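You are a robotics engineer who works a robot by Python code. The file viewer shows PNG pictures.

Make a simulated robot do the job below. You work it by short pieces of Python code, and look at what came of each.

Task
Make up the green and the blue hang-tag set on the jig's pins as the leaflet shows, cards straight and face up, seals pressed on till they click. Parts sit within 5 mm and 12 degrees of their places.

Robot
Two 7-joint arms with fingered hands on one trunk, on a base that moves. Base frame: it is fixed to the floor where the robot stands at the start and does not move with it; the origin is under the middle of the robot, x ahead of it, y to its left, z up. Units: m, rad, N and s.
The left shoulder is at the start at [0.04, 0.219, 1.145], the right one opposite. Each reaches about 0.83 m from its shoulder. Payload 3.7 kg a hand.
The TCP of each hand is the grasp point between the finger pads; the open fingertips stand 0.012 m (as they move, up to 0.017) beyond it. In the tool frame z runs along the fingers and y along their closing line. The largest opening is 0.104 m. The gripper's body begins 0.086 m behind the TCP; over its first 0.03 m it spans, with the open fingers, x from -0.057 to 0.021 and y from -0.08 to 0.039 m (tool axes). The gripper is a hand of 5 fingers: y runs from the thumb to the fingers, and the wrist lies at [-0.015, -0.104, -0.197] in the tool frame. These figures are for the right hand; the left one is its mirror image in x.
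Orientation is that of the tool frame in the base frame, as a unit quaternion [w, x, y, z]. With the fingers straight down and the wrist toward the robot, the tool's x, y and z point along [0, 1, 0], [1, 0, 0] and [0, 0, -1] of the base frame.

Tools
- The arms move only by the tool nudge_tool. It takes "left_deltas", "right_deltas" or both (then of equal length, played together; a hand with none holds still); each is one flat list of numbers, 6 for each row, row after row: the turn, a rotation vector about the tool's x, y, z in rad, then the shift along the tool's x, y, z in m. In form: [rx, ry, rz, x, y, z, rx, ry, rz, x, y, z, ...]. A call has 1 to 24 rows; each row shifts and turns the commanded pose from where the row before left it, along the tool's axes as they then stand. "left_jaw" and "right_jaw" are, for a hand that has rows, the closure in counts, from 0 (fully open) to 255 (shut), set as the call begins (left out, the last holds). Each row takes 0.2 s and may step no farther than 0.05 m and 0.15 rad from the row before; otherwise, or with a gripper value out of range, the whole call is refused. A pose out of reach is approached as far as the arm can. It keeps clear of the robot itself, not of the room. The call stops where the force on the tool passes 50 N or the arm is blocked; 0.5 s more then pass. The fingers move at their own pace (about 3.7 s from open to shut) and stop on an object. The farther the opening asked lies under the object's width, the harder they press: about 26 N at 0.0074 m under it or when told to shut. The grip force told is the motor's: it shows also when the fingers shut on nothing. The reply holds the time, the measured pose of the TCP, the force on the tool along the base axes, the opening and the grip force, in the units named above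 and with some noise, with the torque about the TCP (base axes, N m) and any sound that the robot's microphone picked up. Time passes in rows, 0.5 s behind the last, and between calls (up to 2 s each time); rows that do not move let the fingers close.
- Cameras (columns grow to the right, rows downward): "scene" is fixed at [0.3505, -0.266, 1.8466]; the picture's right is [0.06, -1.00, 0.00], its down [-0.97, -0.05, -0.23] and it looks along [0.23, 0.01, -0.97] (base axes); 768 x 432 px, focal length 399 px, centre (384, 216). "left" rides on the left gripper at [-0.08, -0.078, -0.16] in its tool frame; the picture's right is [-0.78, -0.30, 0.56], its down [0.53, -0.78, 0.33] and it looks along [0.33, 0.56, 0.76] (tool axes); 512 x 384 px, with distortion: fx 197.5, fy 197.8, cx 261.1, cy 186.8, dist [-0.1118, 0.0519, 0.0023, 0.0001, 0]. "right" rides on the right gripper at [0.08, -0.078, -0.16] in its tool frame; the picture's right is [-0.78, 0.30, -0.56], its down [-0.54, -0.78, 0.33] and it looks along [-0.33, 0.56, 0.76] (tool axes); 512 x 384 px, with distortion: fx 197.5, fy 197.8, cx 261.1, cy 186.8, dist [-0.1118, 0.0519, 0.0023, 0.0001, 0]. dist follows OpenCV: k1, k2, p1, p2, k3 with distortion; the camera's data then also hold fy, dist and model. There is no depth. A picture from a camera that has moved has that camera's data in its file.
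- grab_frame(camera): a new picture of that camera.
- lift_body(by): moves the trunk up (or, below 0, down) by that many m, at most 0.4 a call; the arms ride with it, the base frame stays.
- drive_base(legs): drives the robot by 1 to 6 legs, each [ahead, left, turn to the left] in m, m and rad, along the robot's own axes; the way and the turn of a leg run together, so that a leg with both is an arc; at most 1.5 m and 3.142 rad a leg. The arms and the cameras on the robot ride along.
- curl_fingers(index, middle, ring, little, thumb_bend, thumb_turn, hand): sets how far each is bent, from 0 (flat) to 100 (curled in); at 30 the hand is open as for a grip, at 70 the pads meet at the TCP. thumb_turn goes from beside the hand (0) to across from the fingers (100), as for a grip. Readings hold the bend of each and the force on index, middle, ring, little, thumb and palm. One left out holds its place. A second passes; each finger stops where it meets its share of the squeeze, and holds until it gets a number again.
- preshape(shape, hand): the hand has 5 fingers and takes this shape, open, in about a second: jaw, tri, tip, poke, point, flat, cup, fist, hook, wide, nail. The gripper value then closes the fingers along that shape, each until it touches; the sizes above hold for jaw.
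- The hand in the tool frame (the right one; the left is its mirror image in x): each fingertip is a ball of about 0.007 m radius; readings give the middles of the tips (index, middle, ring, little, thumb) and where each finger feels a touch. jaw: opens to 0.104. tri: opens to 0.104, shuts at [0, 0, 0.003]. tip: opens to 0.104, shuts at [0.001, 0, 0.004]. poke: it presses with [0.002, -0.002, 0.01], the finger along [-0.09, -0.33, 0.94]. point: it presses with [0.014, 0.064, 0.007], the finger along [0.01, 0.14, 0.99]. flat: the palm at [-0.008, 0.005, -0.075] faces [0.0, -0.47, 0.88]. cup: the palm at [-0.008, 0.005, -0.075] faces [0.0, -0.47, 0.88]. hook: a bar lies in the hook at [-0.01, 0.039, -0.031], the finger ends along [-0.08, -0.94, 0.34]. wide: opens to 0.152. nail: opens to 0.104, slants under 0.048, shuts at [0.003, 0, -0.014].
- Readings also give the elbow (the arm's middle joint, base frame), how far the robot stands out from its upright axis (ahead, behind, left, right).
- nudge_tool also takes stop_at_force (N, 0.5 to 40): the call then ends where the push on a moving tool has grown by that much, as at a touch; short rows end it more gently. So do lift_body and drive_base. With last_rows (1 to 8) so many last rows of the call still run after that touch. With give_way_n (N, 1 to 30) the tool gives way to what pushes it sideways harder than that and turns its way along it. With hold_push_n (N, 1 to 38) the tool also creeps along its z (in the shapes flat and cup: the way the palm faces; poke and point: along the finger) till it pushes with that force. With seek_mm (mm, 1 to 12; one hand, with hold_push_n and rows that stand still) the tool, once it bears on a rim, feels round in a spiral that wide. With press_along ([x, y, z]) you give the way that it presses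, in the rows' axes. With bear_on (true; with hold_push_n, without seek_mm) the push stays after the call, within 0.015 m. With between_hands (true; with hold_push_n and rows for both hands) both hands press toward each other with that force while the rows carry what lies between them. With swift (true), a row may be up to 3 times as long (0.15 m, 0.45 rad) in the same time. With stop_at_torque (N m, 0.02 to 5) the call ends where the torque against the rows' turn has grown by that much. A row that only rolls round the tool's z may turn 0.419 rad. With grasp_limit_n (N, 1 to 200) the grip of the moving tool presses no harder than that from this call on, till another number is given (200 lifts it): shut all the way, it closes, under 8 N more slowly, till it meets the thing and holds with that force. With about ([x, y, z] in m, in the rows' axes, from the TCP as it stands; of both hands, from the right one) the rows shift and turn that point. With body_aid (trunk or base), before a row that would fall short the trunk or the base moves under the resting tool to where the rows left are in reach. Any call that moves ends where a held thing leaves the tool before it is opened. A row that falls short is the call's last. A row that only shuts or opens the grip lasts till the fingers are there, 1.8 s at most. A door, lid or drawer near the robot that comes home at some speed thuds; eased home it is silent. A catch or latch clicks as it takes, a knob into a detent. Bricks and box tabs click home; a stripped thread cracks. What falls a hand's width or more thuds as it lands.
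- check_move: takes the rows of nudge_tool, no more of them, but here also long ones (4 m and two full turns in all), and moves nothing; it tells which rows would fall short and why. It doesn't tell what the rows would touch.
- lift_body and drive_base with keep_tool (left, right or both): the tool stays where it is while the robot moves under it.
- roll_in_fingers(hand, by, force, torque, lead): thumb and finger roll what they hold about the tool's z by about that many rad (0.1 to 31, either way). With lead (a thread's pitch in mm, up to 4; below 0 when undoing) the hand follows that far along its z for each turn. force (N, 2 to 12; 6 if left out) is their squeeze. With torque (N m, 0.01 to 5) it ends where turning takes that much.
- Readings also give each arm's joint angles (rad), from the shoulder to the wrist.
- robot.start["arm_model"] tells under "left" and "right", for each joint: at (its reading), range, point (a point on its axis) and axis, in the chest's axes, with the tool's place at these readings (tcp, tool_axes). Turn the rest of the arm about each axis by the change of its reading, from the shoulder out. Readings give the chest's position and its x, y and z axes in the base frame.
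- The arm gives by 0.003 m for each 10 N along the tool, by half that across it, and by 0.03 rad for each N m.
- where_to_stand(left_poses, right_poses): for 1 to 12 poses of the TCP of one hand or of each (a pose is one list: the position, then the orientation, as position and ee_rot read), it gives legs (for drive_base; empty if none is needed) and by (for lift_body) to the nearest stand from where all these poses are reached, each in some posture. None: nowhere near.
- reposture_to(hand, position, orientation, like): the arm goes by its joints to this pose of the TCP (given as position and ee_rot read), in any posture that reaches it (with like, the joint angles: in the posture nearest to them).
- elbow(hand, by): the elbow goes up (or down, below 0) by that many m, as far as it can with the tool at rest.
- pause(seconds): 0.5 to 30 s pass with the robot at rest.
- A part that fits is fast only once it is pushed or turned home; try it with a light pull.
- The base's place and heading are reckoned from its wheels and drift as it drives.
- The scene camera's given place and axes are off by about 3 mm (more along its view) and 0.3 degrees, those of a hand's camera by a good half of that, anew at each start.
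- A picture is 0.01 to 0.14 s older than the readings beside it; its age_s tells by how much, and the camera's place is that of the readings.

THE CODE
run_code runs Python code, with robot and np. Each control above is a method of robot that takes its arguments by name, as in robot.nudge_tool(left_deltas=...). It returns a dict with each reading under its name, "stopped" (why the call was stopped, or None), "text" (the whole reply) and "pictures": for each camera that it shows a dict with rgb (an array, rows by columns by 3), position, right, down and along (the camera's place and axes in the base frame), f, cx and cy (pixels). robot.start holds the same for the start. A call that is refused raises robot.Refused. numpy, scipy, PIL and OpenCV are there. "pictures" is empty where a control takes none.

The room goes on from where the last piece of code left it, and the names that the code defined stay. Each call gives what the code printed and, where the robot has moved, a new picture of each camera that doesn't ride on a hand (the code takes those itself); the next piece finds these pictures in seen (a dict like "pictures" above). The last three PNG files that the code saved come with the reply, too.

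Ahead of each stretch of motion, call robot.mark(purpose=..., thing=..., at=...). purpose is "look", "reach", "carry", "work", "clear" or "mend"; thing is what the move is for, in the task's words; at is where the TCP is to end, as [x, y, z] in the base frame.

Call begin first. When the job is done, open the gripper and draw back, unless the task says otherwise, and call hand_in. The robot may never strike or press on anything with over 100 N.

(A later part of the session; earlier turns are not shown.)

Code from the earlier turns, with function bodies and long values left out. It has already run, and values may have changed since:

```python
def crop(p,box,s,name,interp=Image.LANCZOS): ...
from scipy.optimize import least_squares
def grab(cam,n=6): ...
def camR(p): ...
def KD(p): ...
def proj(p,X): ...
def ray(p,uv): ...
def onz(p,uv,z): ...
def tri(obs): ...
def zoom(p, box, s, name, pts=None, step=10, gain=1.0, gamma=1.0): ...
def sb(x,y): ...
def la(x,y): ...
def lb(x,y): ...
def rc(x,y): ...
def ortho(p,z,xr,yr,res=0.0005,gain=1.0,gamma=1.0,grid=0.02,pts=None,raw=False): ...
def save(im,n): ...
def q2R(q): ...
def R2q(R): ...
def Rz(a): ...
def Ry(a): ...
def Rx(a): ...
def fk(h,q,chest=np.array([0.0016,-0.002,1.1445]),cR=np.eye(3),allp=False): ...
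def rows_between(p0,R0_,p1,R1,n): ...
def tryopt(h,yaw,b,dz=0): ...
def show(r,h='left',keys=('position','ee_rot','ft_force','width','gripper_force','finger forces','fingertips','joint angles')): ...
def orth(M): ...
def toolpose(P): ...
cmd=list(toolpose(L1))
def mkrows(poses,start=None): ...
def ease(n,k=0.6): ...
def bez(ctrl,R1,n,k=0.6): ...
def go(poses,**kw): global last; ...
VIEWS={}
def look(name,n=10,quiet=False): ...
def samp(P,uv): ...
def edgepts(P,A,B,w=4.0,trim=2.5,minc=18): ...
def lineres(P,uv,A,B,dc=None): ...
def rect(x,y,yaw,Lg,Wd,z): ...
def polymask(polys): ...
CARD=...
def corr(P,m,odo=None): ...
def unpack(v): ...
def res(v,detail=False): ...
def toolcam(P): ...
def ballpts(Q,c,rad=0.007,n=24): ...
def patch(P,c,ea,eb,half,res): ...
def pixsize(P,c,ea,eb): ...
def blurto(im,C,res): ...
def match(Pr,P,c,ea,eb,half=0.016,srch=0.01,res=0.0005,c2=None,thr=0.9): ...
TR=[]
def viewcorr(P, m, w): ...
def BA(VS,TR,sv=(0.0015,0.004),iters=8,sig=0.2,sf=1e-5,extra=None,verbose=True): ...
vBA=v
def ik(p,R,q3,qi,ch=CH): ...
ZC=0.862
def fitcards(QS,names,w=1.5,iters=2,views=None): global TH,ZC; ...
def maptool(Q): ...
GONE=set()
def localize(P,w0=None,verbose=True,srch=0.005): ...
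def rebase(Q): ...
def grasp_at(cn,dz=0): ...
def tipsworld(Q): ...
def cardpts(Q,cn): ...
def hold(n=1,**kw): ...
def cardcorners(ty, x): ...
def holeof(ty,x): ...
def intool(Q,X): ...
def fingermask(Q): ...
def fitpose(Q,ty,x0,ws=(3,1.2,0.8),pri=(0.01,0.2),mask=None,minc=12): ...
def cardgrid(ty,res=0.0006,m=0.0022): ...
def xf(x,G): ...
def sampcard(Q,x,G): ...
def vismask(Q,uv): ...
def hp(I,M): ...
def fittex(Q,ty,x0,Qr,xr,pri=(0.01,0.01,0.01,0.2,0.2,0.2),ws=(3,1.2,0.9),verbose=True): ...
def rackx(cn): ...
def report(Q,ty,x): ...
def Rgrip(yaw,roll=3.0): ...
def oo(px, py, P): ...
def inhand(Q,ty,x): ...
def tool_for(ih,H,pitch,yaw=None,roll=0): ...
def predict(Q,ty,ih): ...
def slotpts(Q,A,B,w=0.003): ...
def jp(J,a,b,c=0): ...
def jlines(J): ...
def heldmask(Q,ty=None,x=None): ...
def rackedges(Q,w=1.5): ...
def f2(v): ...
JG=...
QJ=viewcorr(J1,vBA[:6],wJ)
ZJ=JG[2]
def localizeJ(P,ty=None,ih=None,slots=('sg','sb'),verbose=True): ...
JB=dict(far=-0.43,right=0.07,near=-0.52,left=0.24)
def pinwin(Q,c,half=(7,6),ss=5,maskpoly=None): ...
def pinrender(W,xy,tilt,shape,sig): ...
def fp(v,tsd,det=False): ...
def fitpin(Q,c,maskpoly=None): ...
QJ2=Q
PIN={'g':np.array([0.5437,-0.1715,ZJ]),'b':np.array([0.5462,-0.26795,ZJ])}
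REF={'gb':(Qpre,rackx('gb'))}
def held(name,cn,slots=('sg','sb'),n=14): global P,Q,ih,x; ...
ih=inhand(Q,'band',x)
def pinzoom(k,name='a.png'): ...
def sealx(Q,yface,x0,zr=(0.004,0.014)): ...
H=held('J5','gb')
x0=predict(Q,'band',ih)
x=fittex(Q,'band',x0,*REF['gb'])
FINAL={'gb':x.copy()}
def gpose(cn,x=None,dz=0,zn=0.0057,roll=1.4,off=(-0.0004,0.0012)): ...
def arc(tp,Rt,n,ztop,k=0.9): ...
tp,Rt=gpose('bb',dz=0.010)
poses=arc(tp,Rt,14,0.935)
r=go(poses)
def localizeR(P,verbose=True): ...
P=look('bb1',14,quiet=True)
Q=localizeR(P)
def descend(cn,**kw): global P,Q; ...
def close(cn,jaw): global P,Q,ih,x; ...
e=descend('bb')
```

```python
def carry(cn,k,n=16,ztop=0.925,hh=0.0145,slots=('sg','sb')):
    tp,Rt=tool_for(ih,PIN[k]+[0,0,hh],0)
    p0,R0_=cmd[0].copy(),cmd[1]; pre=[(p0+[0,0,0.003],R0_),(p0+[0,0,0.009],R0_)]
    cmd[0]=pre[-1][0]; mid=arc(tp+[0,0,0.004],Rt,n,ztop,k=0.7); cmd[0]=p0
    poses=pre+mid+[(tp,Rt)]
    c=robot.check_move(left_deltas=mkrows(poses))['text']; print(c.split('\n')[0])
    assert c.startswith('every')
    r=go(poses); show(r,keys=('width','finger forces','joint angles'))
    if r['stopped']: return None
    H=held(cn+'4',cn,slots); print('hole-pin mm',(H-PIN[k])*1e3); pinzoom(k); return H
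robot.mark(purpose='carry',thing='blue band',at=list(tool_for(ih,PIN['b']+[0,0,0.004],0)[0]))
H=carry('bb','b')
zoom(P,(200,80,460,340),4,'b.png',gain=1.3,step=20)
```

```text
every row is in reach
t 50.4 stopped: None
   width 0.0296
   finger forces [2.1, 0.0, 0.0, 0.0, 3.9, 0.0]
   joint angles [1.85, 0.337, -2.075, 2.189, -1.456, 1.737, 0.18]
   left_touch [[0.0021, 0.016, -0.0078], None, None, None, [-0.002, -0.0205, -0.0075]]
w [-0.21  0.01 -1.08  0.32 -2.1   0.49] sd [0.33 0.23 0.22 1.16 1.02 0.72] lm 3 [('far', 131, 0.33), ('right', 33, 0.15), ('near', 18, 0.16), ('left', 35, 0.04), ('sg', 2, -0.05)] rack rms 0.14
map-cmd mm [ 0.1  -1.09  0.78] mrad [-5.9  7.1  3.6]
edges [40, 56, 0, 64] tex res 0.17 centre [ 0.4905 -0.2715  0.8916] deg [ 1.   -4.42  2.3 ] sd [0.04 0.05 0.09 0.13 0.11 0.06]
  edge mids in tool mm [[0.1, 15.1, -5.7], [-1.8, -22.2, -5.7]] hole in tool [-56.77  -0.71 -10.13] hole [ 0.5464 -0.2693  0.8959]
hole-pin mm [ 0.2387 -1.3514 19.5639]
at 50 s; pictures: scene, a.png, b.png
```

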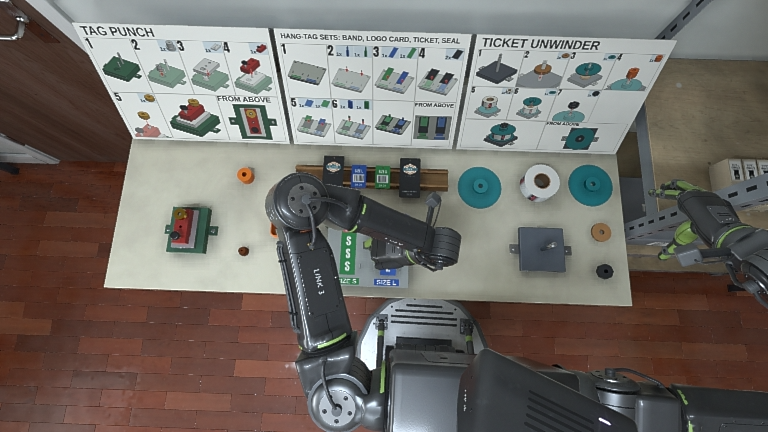

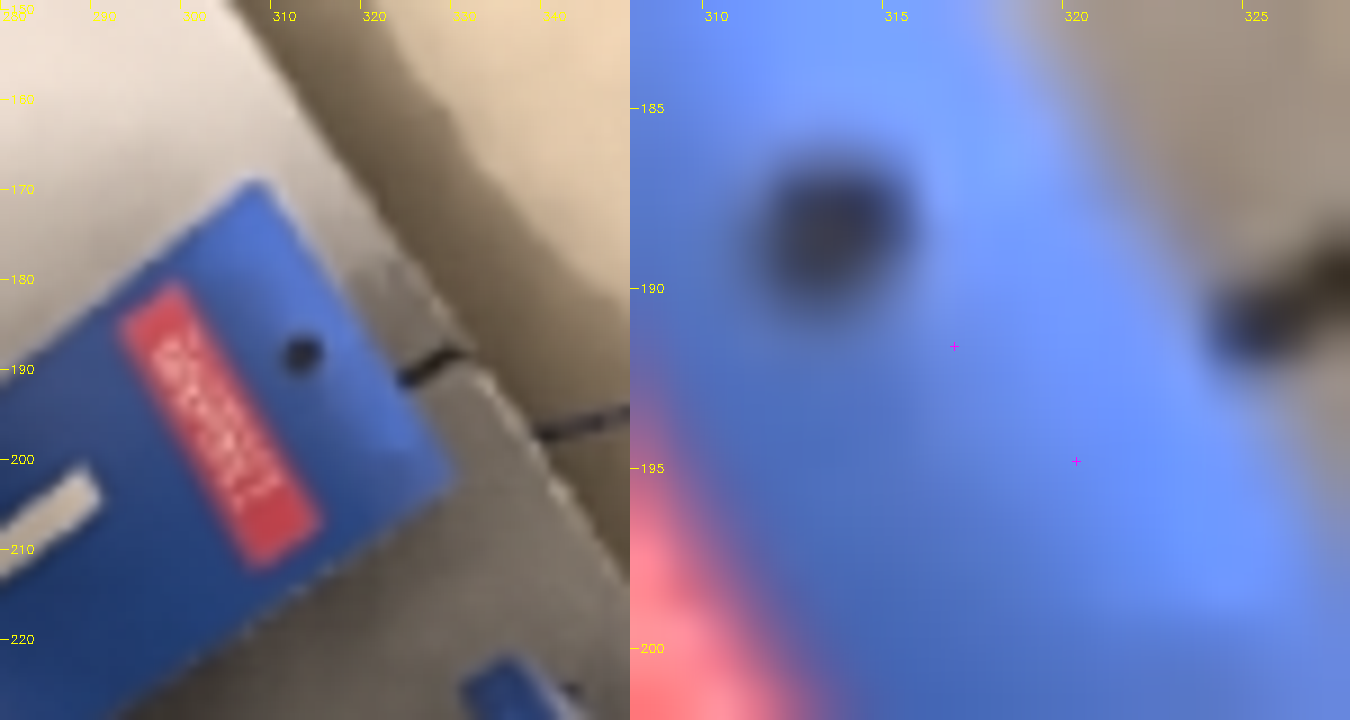

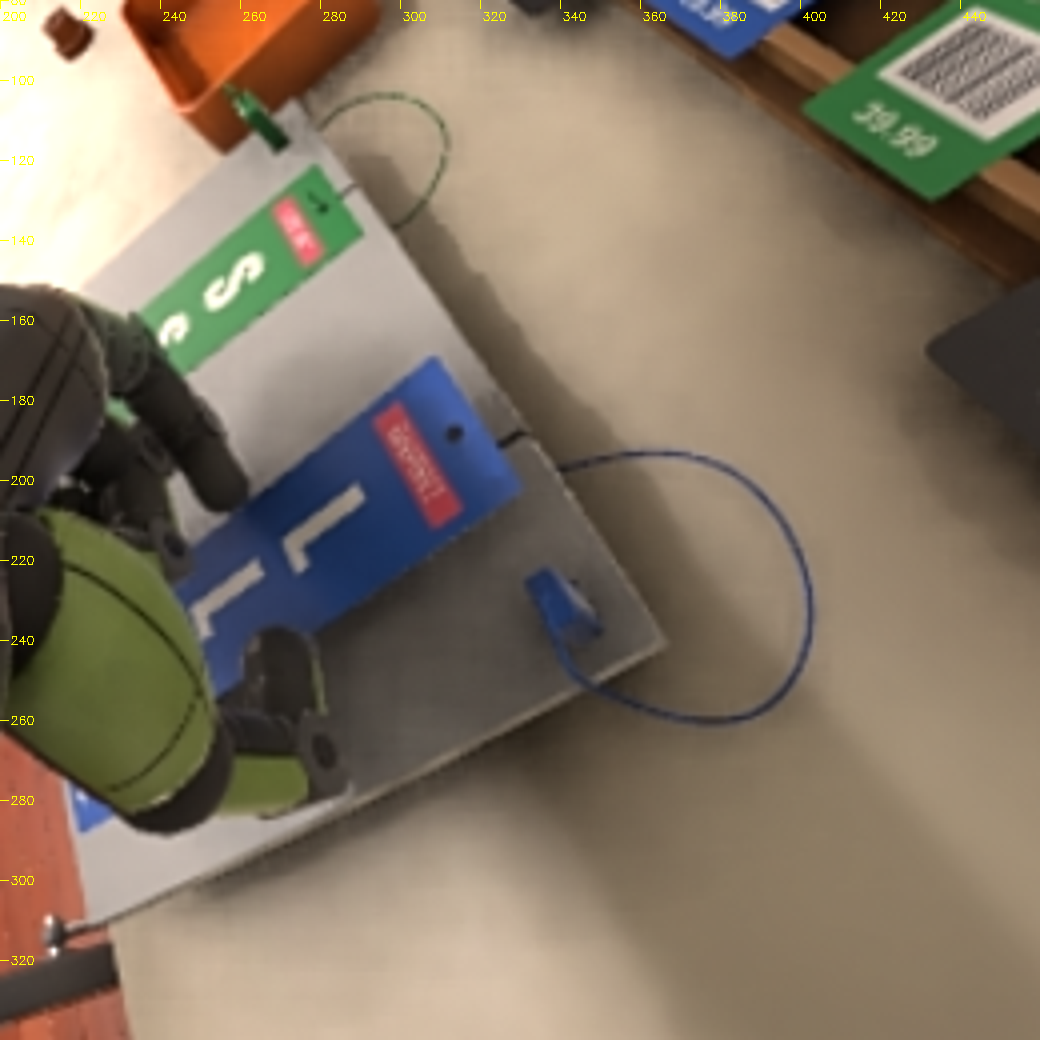

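```python
def localedge(Q,k):
    c=PIN[k]; R=Rz(np.degrees(JG[3])); out=[]
    for b0,b1 in((0.03,0.004),(-0.012,-0.028)):
        q=dict(Q); q.pop('mask',None)
        uv=edgepts(q,c+R@[0.0124,b0,0],c+R@[0.0124,b1,0],w=1.6,minc=10,trim=0.5)
        out.append((len(uv),round(float(np.median(((onz(Q,uv,ZJ)-c)@R)[:,0]))*1e3,2)) if len(uv) else None)
    uv=slotpts(q,c+R@[0.0078,0,0],c+R@[0.0110,0,0]); sl=np.round(((onz(Q,uv,ZJ)-c)@R)[:,1]*1e3,2) if len(uv) else None
    print('far edge mm',out,'slot dy',sl,'tan %.3f'%((Q['position'][0]-c[0]-0.0124)/(Q['position'][2]-ZJ)))
    return out,sl
def Qof(n): return viewcorr(VIEWS[n],vBA[:6],VIEWS[n]['w'])
for n,q in(('J1',QJ),('J2',QJ2),('J3',Qof('J3')),('J5',Qof('J5')),('J6',Qof('J6')),('now',Q)):
    print(n); localedge(q,'g'); localedge(q,'b')
save(np.vstack([ortho(q,ZJ,(0.538,0.566),(-0.325,-0.24),0.00008,grid=0.005,gain=1.5,pts=[PIN['b']]) for q in(QJ,Qof('J5'),Q)]),'a.png')
```

```text
J1
far edge mm [(12, 12.06), None] slot dy [0.06 0.04] tan 0.178
far edge mm [(27, 13.1), (20, 13.0)] slot dy [0.01 0.01] tan 0.165
J2
far edge mm [(24, 12.22), (19, 12.27)] slot dy [0.03 0.12] tan 0.014
far edge mm [(48, 12.29), (54, 12.32)] slot dy [0.05 0.08] tan -0.001
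J3
far edge mm [(20, 12.58), (17, 12.58)] slot dy [0.05 0.05] tan 0.075
far edge mm [(44, 12.56), (52, 12.53)] slot dy [0.04 0.15] tan 0.060
J5
far edge mm [(24, 12.45), (18, 12.75)] slot dy [0.11 0.09] tan 0.088
far edge mm [(49, 12.46), (52, 12.44)] slot dy [0.07 0.06] tan 0.072
J6
far edge mm [(24, 12.27), (19, 12.72)] slot dy [0.09 0.02] tan 0.088
far edge mm [(48, 12.53), (52, 12.58)] slot dy [ 0.06 -0.  ] tan 0.072
now
far edge mm [(12, 11.68), (10, 12.04)] slot dy [0.2  0.25] tan 0.070
far edge mm [(22, 12.15), (16, 12.67)] slot dy [0.2  0.11] tan 0.055
at 50 s; pictures: a.png
```

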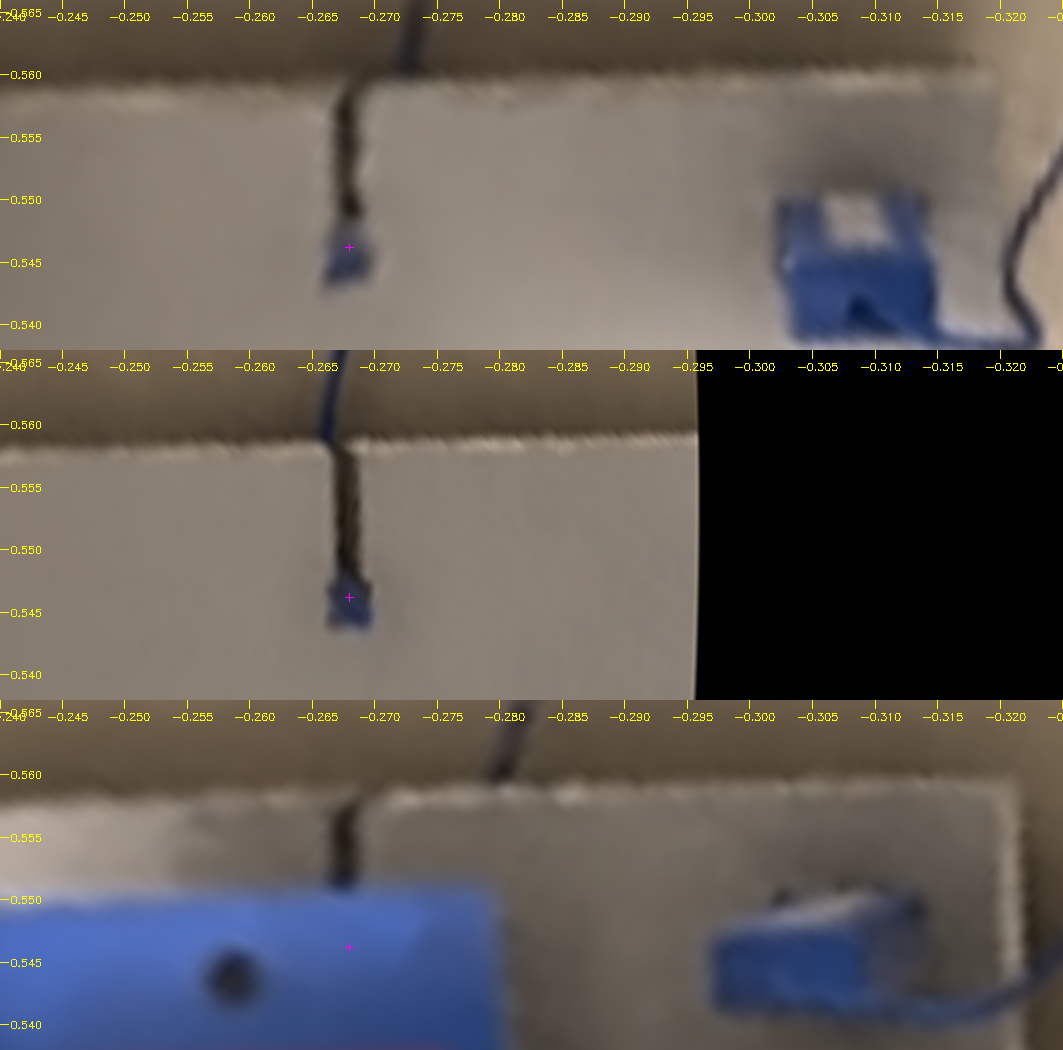

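```python
def jlines(J):
    return dict(far=(jp(J,J[6],J[5]),jp(J,J[6],-J[5])),right=(jp(J,J[6]-0.03,-J[5]),jp(J,J[7],-J[5])),near=(jp(J,J[7],-J[5]),jp(J,J[7],J[5])),left=(jp(J,J[7],J[5]),jp(J,J[6]-0.03,J[5])),
      sg=(jp(J,0.0078,J[4]),jp(J,0.011,J[4])),sb=(jp(J,0.0078,-J[4]),jp(J,0.011,-J[4])))
JB['far']=-0.2
def align(cn,k,hh,n=3,pitch=0,tag='5'):
    tp,Rt=tool_for(ih,PIN[k]+[0,0,hh],pitch)
    r=go(bez([tp],Rt,n,k=0.7)); show(r,keys=('width','finger forces'))
    H=held(cn+tag,cn); print('hole-pin mm',(H-PIN[k])*1e3); localedge(Q,k); pinzoom(k); return H
H=align('bb','b',0.0125)
```

```text
t 52.1 stopped: None
   width 0.0296
   finger forces [2.0, 0.1, 0.0, 0.0, 3.9, 0.1]
   left_touch [[0.002, 0.0159, -0.008], None, None, None, [-0.0024, -0.021, -0.0072]]
w [-2.18 -0.41 -0.37  0.88 -1.71  2.58] sd [0.36 0.16 0.24 1.11 1.13 0.89] lm 1 [('far', 142, 0.21), ('right', 41, 0.38), ('near', 14, 0.04), ('left', 33, -0.02), ('sg', 2, -0.03), ('sb', 2, 0.0)] rack rms 0.14
map-cmd mm [-0.62 -0.51  0.69] mrad [ 2.6 -3.2 -1.9]
edges [40, 56, 0, 64] tex res 0.13 centre [ 0.4893 -0.2699  0.8894] deg [ 0.2  -0.07  1.41] sd [0.05 0.05 0.09 0.13 0.11 0.06]
  edge mids in tool mm [[0.2, 15.1, -5.6], [-1.7, -22.2, -5.6]] hole in tool [-56.74  -0.62  -9.94] hole [ 0.5455 -0.2685  0.8895]
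hole-pin mm [-0.6911 -0.5323 13.1853]
far edge mm [(22, 12.63), (18, 13.29)] slot dy [0.04 0.05] tan 0.112
at 52 s; pictures: scene, a.png
```

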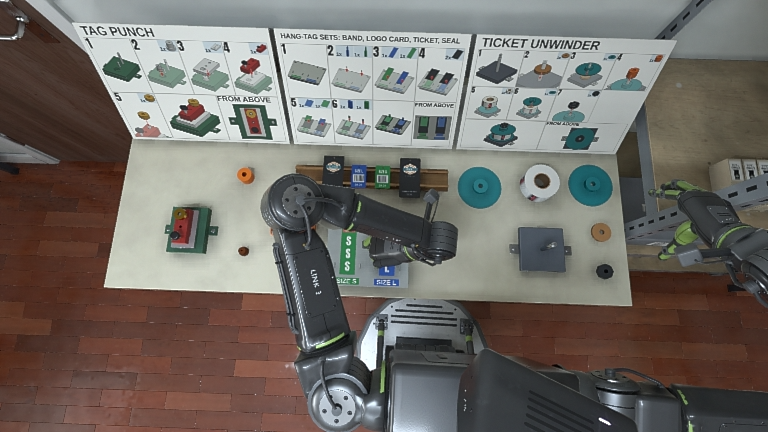

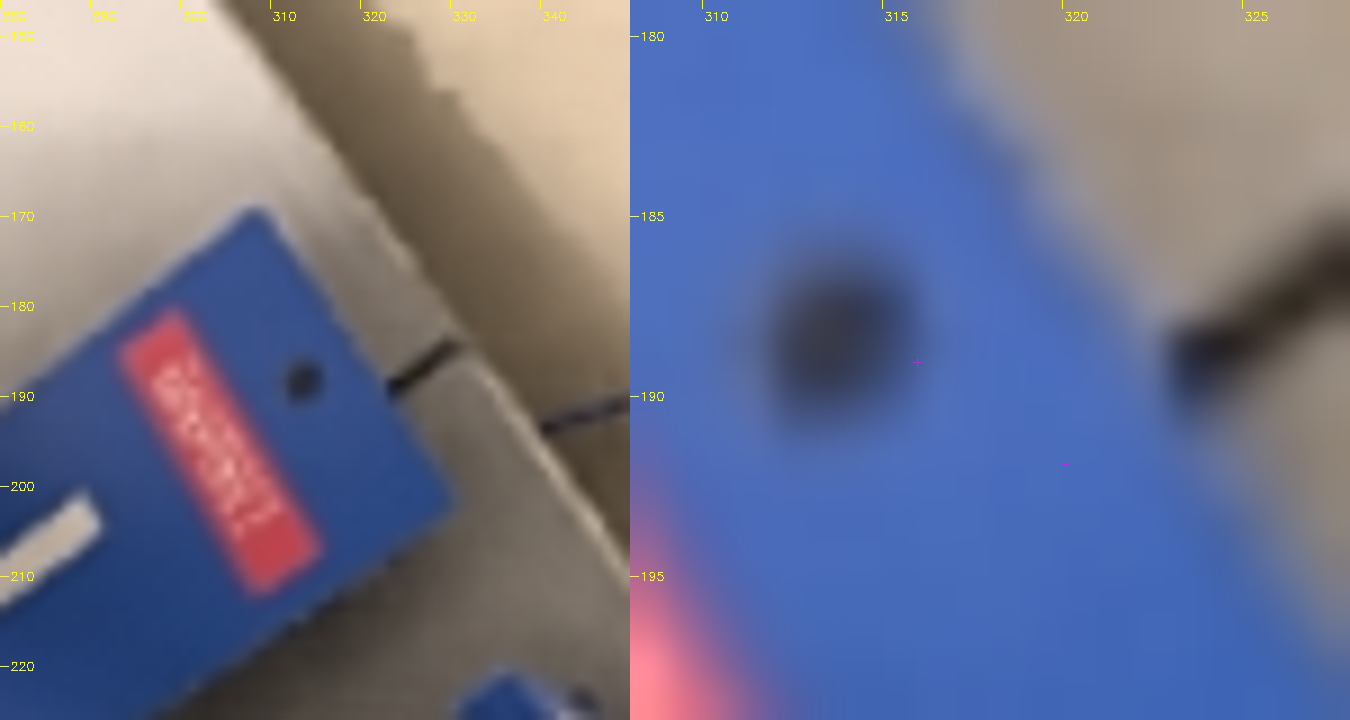

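```python
def lower(cn,k,hh,tag='6',gain=1.1,add=(0,0)):
    H=holeof(CARD[cn][0],x); d=PIN[k]+[add[0],add[1],hh]-H; d[:2]*=gain; p0=cmd[0].copy(); n=max(3,int(np.ceil(-d[2]/0.0025)))
    r=go([(p0+[d[0],d[1],d[2]*t],cmd[1]) for t in np.linspace(0.12,1,n)]); show(r,keys=('width','finger forces','ft_force'))
    H=held(cn+tag,cn); print('hole-pin mm',(H-PIN[k])*1e3); localedge(Q,k); pinzoom(k); return H
H=lower('bb','b',0.004)
```

```text
t 53.2 stopped: None
   width 0.0296
   finger forces [2.3, 0.0, 0.0, 0.0, 5.2, 0.0]
   ft_force [-0.8, -0.9, 0.2]
   left_touch [[0.0025, 0.0164, -0.0086], None, None, None, [-0.0008, -0.0215, -0.0073]]
w [-0.95  0.87  0.03  0.62 -3.53  0.66] sd [0.32 0.22 0.23 1.22 1.05 0.81] lm 1 [('far', 130, 0.21), ('right', 49, -0.0), ('near', 23, 0.06), ('left', 38, -0.0), ('sg', 2, -0.04)] rack rms 0.13
map-cmd mm [0.24 1.22 0.31] mrad [-0.   0.2 -1.4]
edges [40, 56, 0, 64] tex res 0.13 centre [ 0.4903 -0.268   0.8805] deg [ 0.12 -0.04  1.37] sd [0.05 0.05 0.09 0.13 0.11 0.06]
  edge mids in tool mm [[0.2, 15.2, -5.5], [-1.7, -22.1, -5.6]] hole in tool [-56.69  -0.54  -9.84] hole [ 0.5465 -0.2667  0.8805]
hole-pin mm [0.2592 1.271  4.1986]
far edge mm [(24, 12.58), (19, 13.16)] slot dy [0.24 0.18] tan 0.125
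at 53 s; pictures: scene, a.png
```

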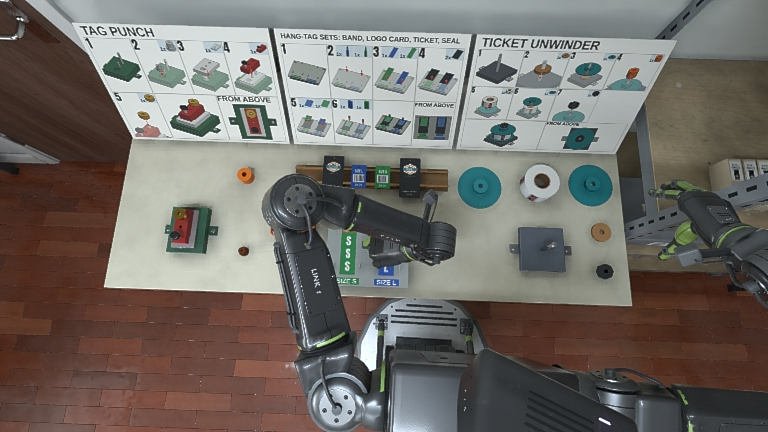

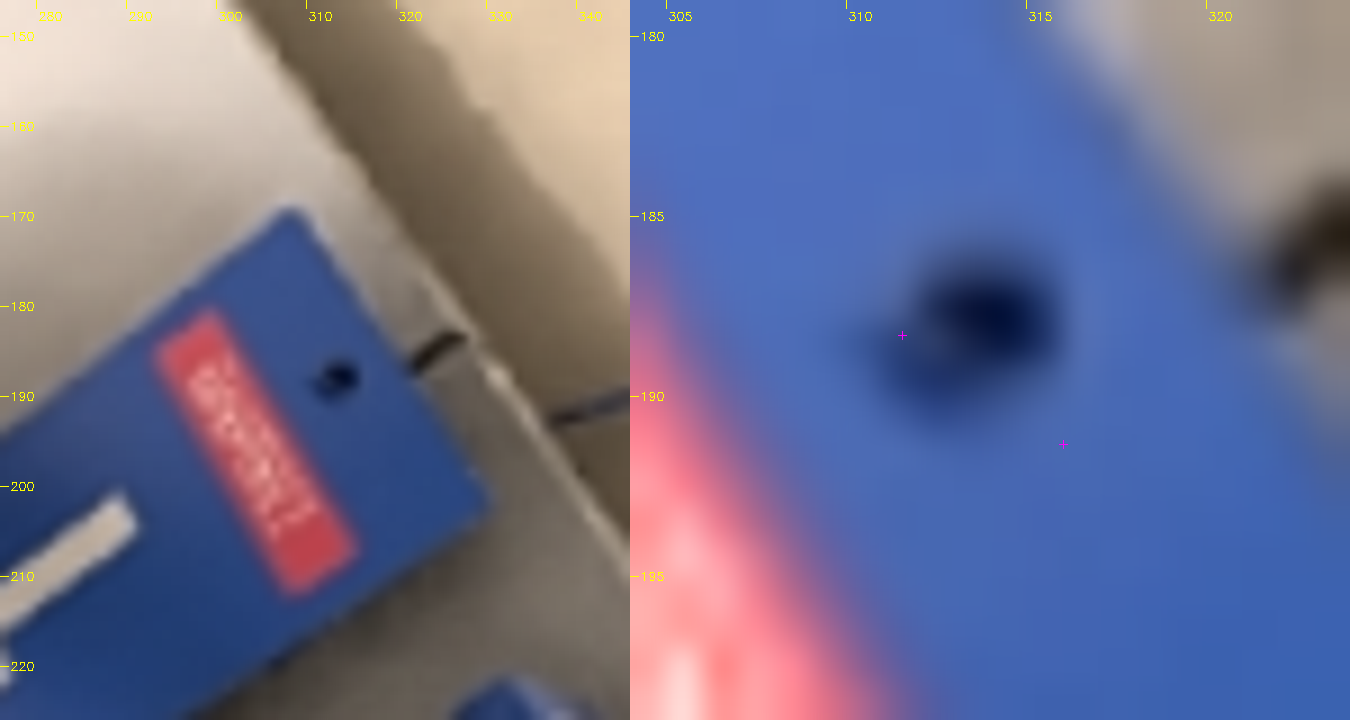

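```python
def release(cn,k,jaw,layer,d=None):
    global P,Q,x
    ty=CARD[cn][0]
    if d is None: r=hold(1,left_jaw=jaw)
    else: r=go([(cmd[0]+d,cmd[1])]*3,left_jaw=jaw)
    show(r,keys=('width','finger forces','fingertips'))
    P=look(cn+'7',14,quiet=True); Q=localizeJ(P,ty,ih); rebase(Q)
    x0=predict(Q,ty,ih); x0[2]=ZJ+0.0007*layer; x0[3:5]=0
    x=fittex(Q,ty,x0,*REF[cn]); print('hole-pin mm',(holeof(ty,x)-PIN[k])*1e3); pinzoom(k); FINAL[cn]=x.copy()
    zoom(P,(220,140,370,300),7,'c.png',gain=1.5)
robot.mark(purpose='clear',thing='blue band',at=list(cmd[0]))
release('bb','b',140,1,d=[-0.0002,-0.001,-0.0007])
```

```text
t 54.3 stopped: None
   width 0.0492
   finger forces [0.0, 0.0, 0.0, 0.0, 2.5, 0.1]
   fingertips [[-0.0012, 0.0328, -0.0138], [0.0093, -0.0041, -0.0483], [0.0247, -0.007, -0.0572], [0.037, -0.0072, -0.0641], [0.0, -0.0346, -0.0131]]
   left_mean force [0.27, 0.92, 1.85]
   left_touch [None, None, None, None, [0.0038, -0.0293, -0.0061]]
   right_mean force [-0.01, 0.34, -0.06]
w [-0.79  0.6   0.16  2.81 -1.64  0.65] sd [0.33 0.24 0.23 1.24 1.07 0.98] lm 1 [('far', 146, 0.21), ('right', 39, 0.31), ('near', 22, 0.04), ('left', 39, 0.09), ('sg', 2, -0.04)] rack rms 0.14
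map-cmd mm [ 0.05  0.12 -0.2 ] mrad [-0.6 -1.9  1.3]
edges [39, 60, 0, 70] tex res 0.15 centre [ 0.4889 -0.272   0.877 ] deg [-0.25  0.33  3.53] sd [0.05 0.05 0.09 0.13 0.13 0.06]
hole-pin mm [-1.2032 -0.6013  0.3107]
at 54 s; pictures: scene, a.png, c.png
```

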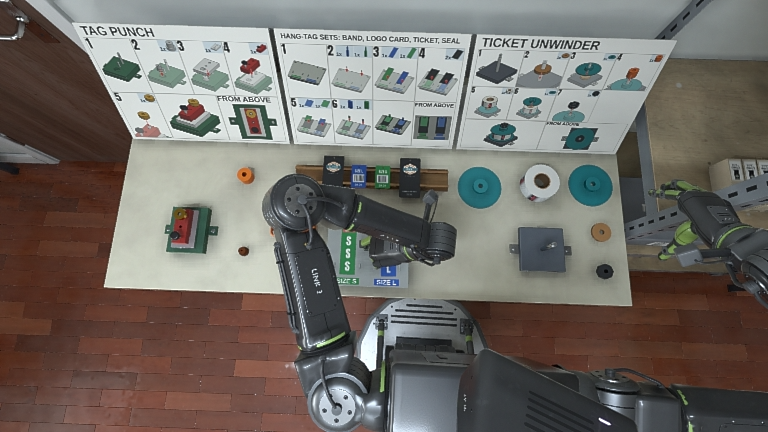

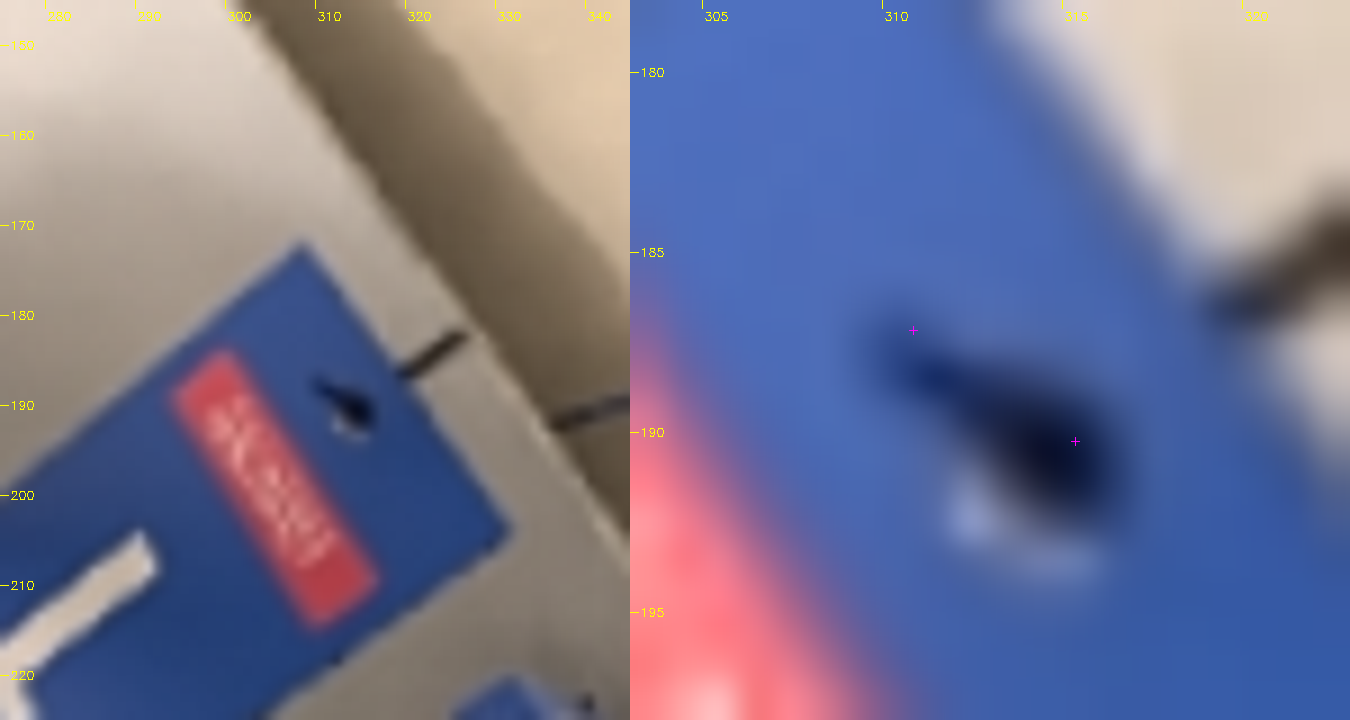

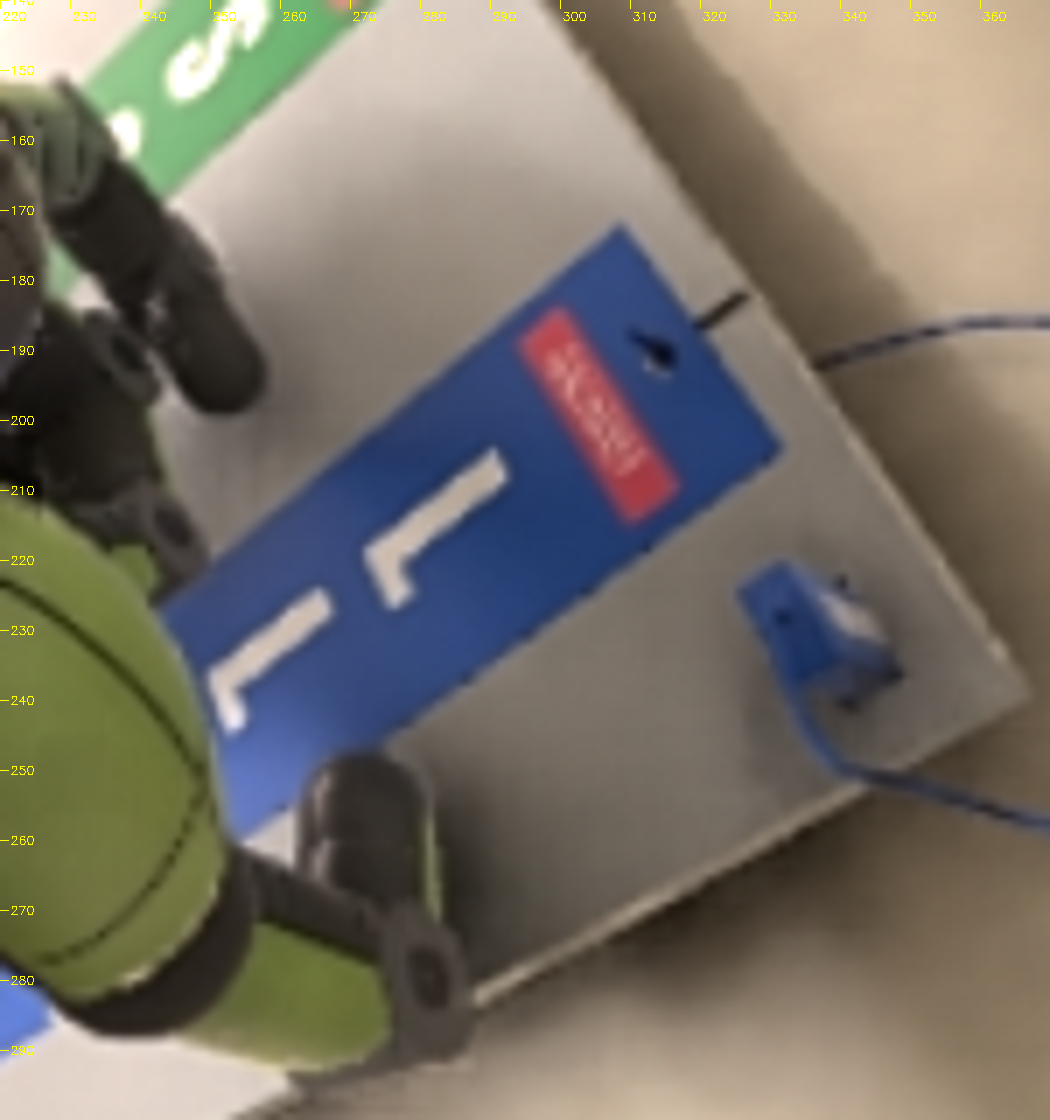

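```python
tp,Rt=gpose('l2',dz=0.020)
robot.mark(purpose='reach',thing='logo card',at=list(gpose('l2')[0]))
poses=arc(tp,Rt,13,0.935); print(robot.check_move(left_deltas=mkrows(poses))['text'])
r=go(poses,left_jaw=120); show(r,keys=('width','fingertips','joint angles','bend'))
P=look('l21',14,quiet=True); Q=localizeR(P); rebase(Q); report(Q,'logo',rackx('l2'))
zoom(P,(210,140,380,300),7,'a.png',gain=1.4,pts=cardpts(Q,'l2'))
```

```text
every row is in reach
left fingertips at the last pose, as now bent (base frame): [[0.686, -0.285, 0.891], [0.677, -0.323, 0.924], [0.661, -0.326, 0.934], [0.649, -0.327, 0.94], [0.686, -0.352, 0.888]]
t 57.3 stopped: None
   width 0.0555
   fingertips [[-0.0005, 0.0337, -0.0095], [0.009, -0.0038, -0.0468], [0.0252, -0.0072, -0.0545], [0.0351, -0.0079, -0.0616], [0.0, -0.0351, -0.0099]]
   joint angles [1.754, 0.073, -2.122, 1.276, -1.499, 1.73, -0.438]
   bend [54.0, 93.0, 95.0, 96.0, 38.0, 100.0]
w [ 0.55  1.61 -0.13 -1.69  0.93  1.58] sd [0.15 0.11 0.18 0.84 0.89 0.46] lm 13 edges [-0.   -0.14  0.04  0.22  0.17  0.03  0.18  0.36 -0.06  0.07 -0.38 -0.22]
map-cmd mm [ 1.21 -0.21 -0.37] mrad [-3.8  5.3  0. ]
  edge mids in tool mm [[0.7, 25.8, 14.5], [0.7, -28.3, 13.4]] hole in tool [-47.36  -1.25  13.65] hole [ 0.7337 -0.3154  0.8616]
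at 57 s; pictures: scene, a.png
```

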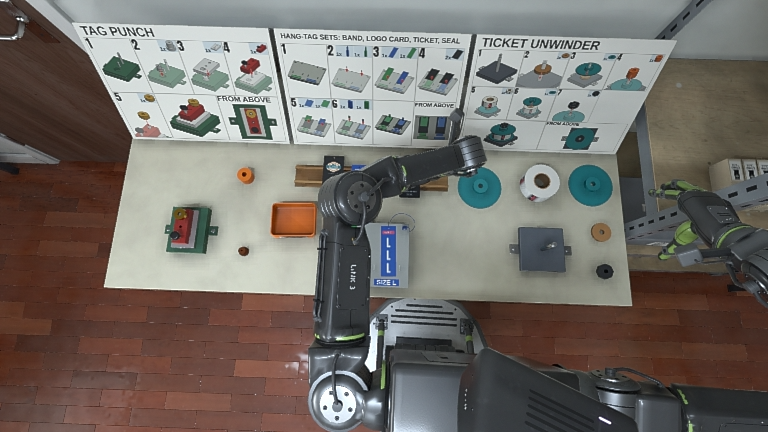

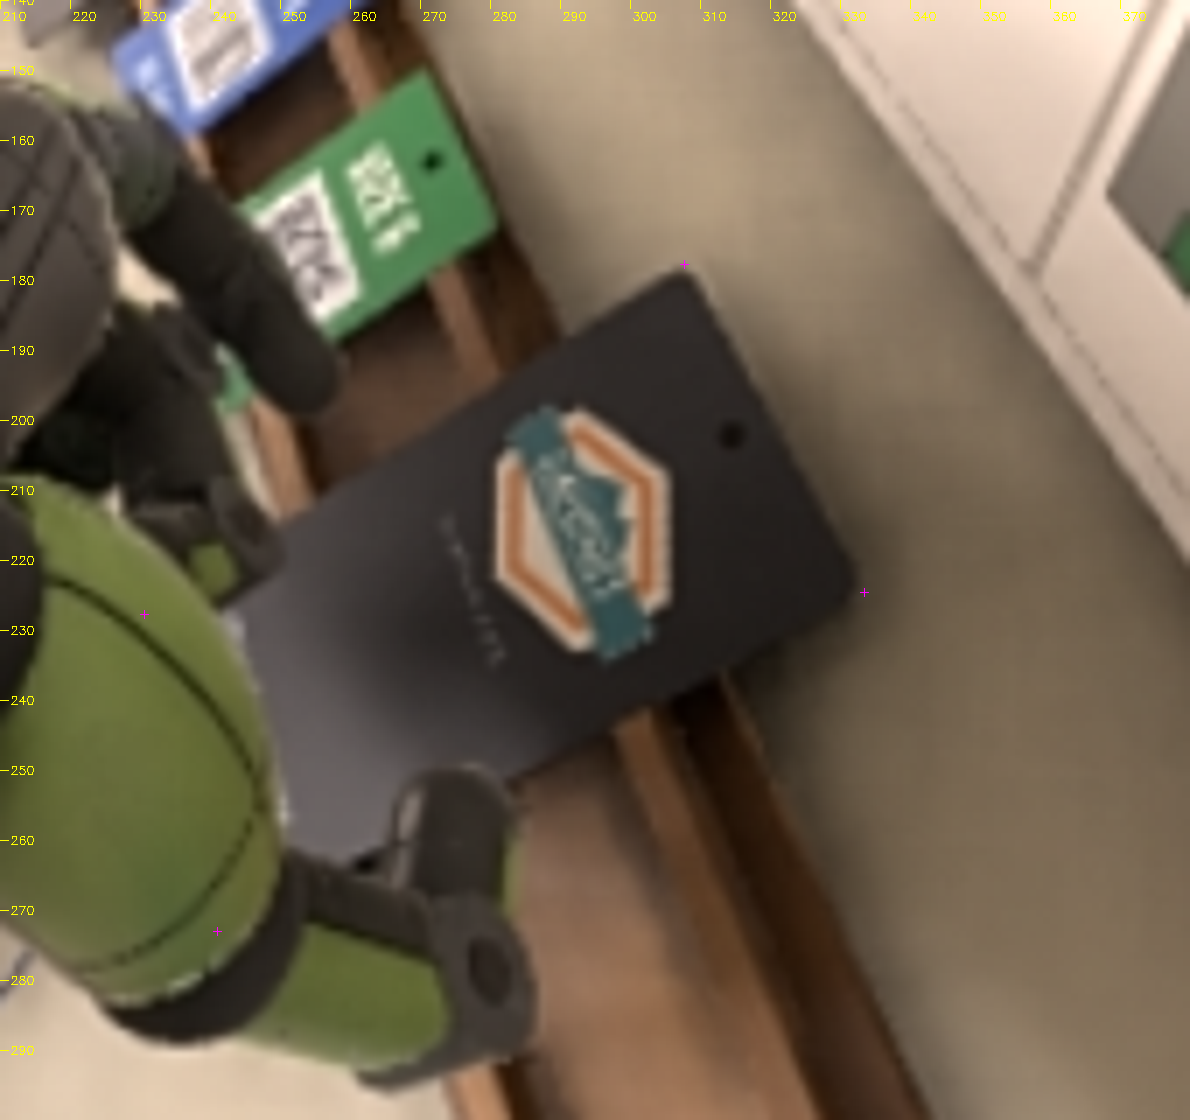

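```python
e=descend('l2',dz=0.003,roll=1.1,off=(-0.0004,0.001)); print(e*1e3)
zoom(P,(210,140,380,300),7,'a.png',gain=1.8,gamma=0.8,pts=cardpts(Q,'l2'))
```

```text
t 58.4 stopped: None
   width 0.0555
   finger forces [0.0, 0.1, 0.0, 0.0, 0.0, 0.1]
   fingertips [[-0.0005, 0.0337, -0.0095], [0.009, -0.0038, -0.0468], [0.0252, -0.0072, -0.0545], [0.0351, -0.0079, -0.0616], [0.0, -0.0351, -0.0099]]
w [ 0.94  0.32  1.97 -2.38  2.62  1.05] sd [0.14 0.1  0.18 0.82 0.93 0.47] lm 10 edges [ 0.08 -0.19  0.13  0.18  0.2  -0.03  0.25  0.37 -0.02  0.   -0.53  0.09 -0.26]
map-cmd mm [-0.03 -1.05  1.  ] mrad [ 2.6 -0.9  0.4]
  edge mids in tool mm [[-0.5, 27.1, -1.1], [-0.4, -26.9, -2.3]] hole in tool [-48.55   0.06  -1.65] hole [ 0.7337 -0.3154  0.8616]
[-0.0301 -1.0457  1.0005]
at 58 s; pictures: scene, a.png
```

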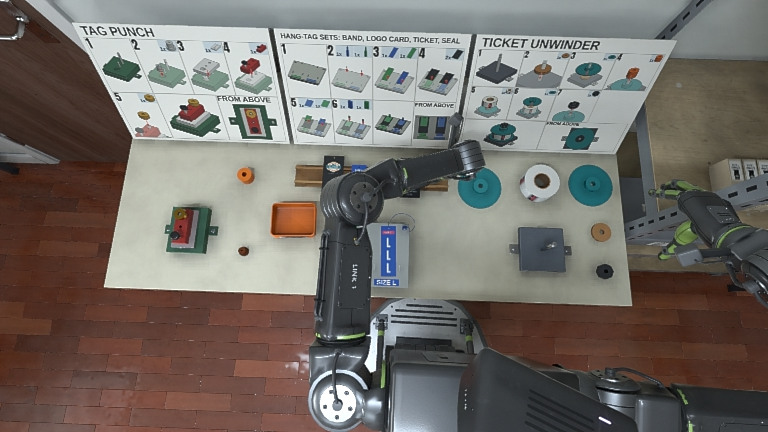

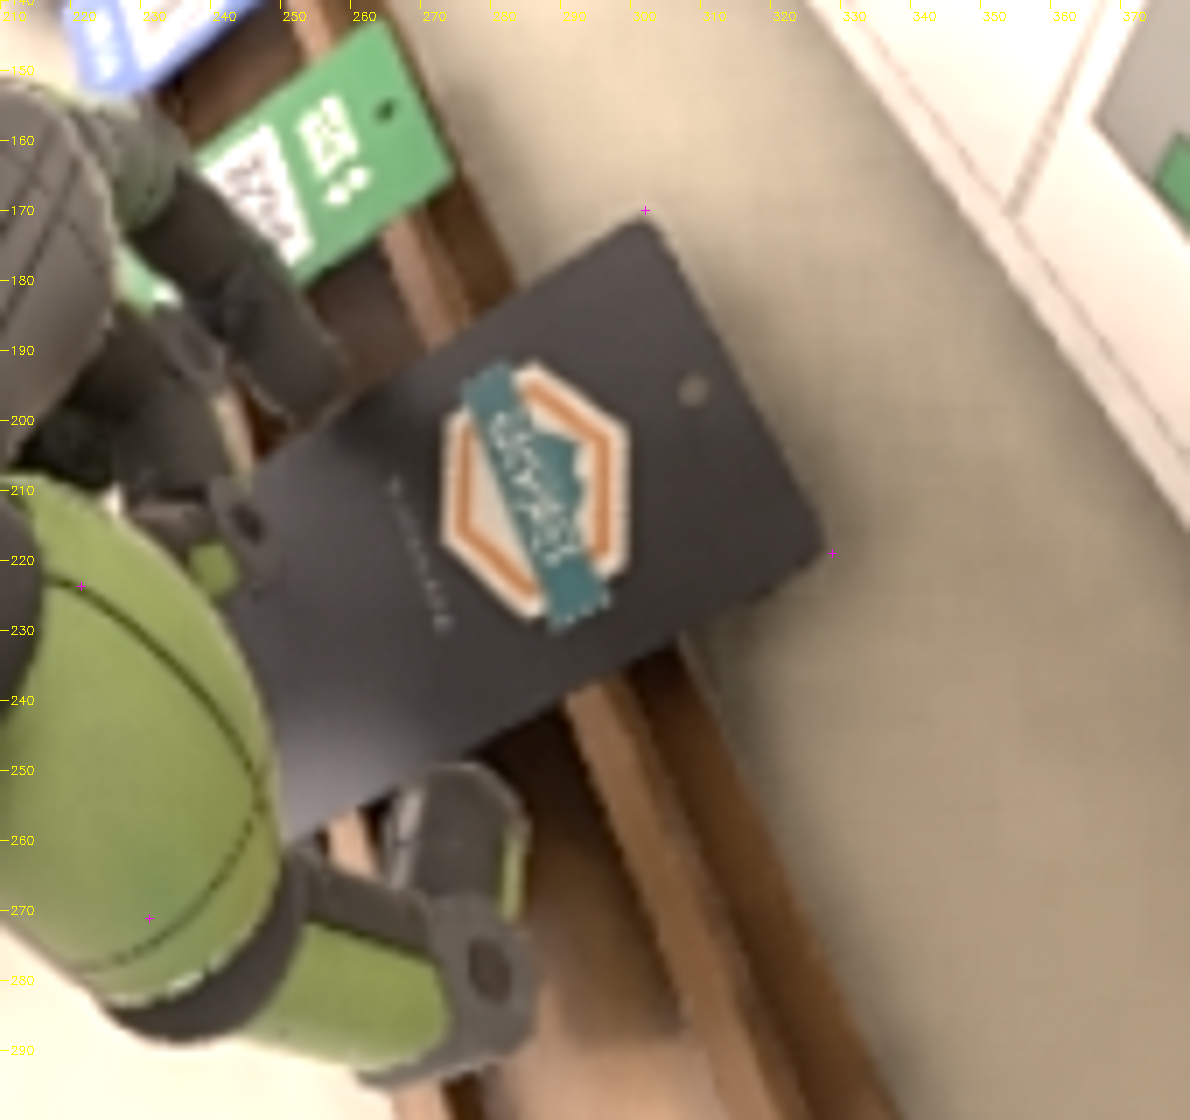

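```python
def narrow(cn,jaw,dz,off=(-0.0004,0.001)):
    global P,Q,x
    tp,Rt=gpose(cn,dz=dz,roll=1.1,off=off); GONE.add(cn)
    r=go([(tp,Rt)]*2,left_jaw=jaw); show(r,keys=('width','finger forces','fingertips','ft_force'))
    P=look(cn+'2b',12,quiet=True); Q=localizeR(P); rebase(Q); x=fittex(Q,'logo',rackx(cn),*REF[cn]); report(Q,'logo',x)
narrow('l2',130,0.0005)
```

```text
t 59.3 stopped: None
   width 0.0538
   finger forces [1.5, 0.0, 0.1, 0.1, 1.3, 0.0]
   fingertips [[-0.0001, 0.0318, -0.0099], [0.0089, -0.0044, -0.0511], [0.0238, -0.0075, -0.0581], [0.0368, -0.0081, -0.0649], [-0.0004, -0.0334, -0.0097]]
   ft_force [0.0, 0.4, 1.4]
   left_touch [[-0.0005, 0.0269, -0.0083], None, None, None, [-0.0004, -0.0267, -0.0091]]
w [ 1.03  0.94 -0.   -2.56  2.92  1.68] sd [0.13 0.1  0.18 0.83 0.95 0.48] lm 10 edges [ 0.02 -0.13  0.17  0.17  0.13 -0.    0.12  0.32 -0.04  0.02]
map-cmd mm [ 0.1   0.14 -0.62] mrad [ 2.4 -1.2  0.4]
edges [56, 29, 0, 50] tex res 0.18 centre [ 0.6856 -0.3167  0.8617] deg [-0.22 -0.16  1.49] sd [0.03 0.05 0.07 0.09 0.09 0.05]
  edge mids in tool mm [[-0.3, 25.9, -5.2], [-0.3, -28.1, -6.6]] hole in tool [-48.37  -1.11  -5.98] hole [ 0.7337 -0.3154  0.8618]
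at 59 s; pictures: scene
```

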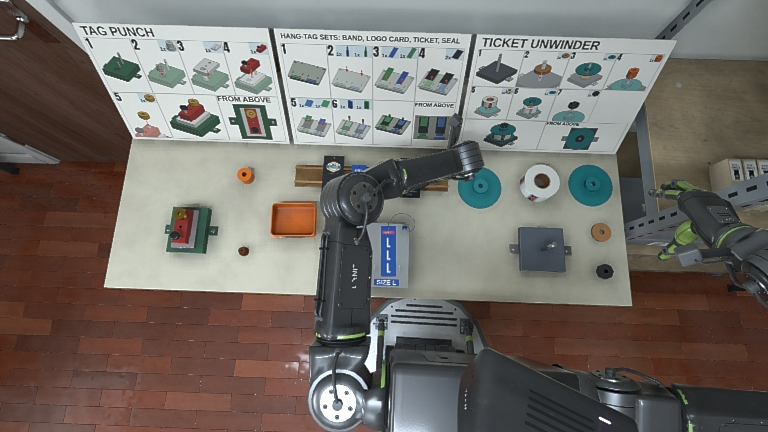

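```python
robot.mark(purpose='mend',thing='logo card',at=list(gpose('l2',dz=0.0025)[0]))
narrow('l2',118,0.003)
```

```text
t 60.2 stopped: None
   width 0.0556
   finger forces [0.0, 0.1, 0.0, 0.1, 0.0, 0.0]
   fingertips [[-0.0001, 0.0341, -0.0083], [0.0087, -0.0034, -0.0501], [0.0238, -0.0075, -0.0581], [0.0373, -0.0069, -0.064], [-0.0006, -0.0351, -0.0097]]
   ft_force [0.0, 1.1, 0.5]
w [ 2.26  1.48  0.4  -2.1   1.55  2.55] sd [0.14 0.1  0.18 0.84 0.97 0.48] lm 10 edges [-0.   -0.08  0.17  0.16  0.14 -0.01  0.23  0.27  0.03  0.01]
map-cmd mm [ 0.81  0.36 -0.46] mrad [-5.2 -0.5  0.7]
edges [56, 28, 0, 49] tex res 0.17 centre [ 0.6857 -0.316   0.8616] deg [-0.1  -0.16  1.16] sd [0.03 0.05 0.07 0.09 0.09 0.05]
  edge mids in tool mm [[0.1, 26.3, -2.7], [0.5, -27.7, -3.6]] hole in tool [-47.79  -1.01  -3.29] hole [ 0.7338 -0.315   0.8618]
at 60 s; pictures: scene
```

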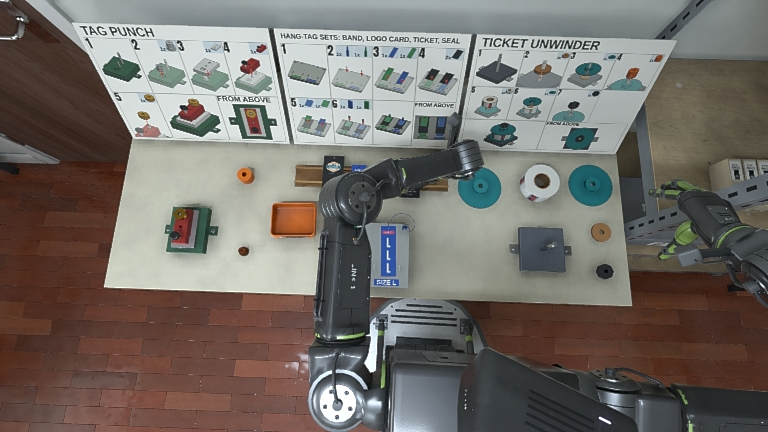

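```python
robot.mark(purpose='reach',thing='logo card',at=list(gpose('l2',dz=0.0035)[0]))
r=go([(cmd[0]+[-0.0003,0,0.001],cmd[1])]*4,left_jaw=146,grasp_limit_n=3); show(r,keys=('width','finger forces','fingertips','ft_force'))
P=look('l23',12,quiet=True); Q=localizeR(P); rebase(Q); x=fittex(Q,'logo',x,*REF['l2']); report(Q,'logo',x); ih=inhand(Q,'logo',x)
zoom(P,(210,140,380,300),7,'a.png',gain=1.8,gamma=0.8)
```

```text
t 61.1 stopped: None
   width 0.0443
   finger forces [0.1, 0.0, 0.1, 0.0, 0.0, 0.0]
   fingertips [[-0.0009, 0.0292, -0.0146], [0.0085, -0.0038, -0.0475], [0.0255, -0.0072, -0.0557], [0.0361, -0.0078, -0.0617], [-0.0007, -0.0302, -0.0149]]
   ft_force [0.0, 0.3, -0.3]
   left_mean force [0.03, 0.08, 0.2]
   right_mean force [-0.07, -0.05, 0.23]
w [ 0.85  2.33  0.1  -2.24  1.72  2.19] sd [0.14 0.1  0.18 0.85 0.97 0.48] lm 10 edges [ 0.03 -0.16  0.18  0.17  0.17  0.05  0.18  0.32  0.02 -0.  ]
map-cmd mm [-0.82 -0.09 -0.02] mrad [ 0.4 -0.5 -0.1]
edges [56, 32, 0, 42] tex res 0.17 centre [ 0.6856 -0.3147  0.8615] deg [ 0.05 -0.23  0.88] sd [0.03 0.05 0.07 0.09 0.09 0.05]
  edge mids in tool mm [[-1.1, 27.7, -1.7], [-0.5, -26.3, -2.4]] hole in tool [-48.89   0.13  -2.22] hole [ 0.7337 -0.314   0.8617]
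at 61 s; pictures: scene, a.png
```

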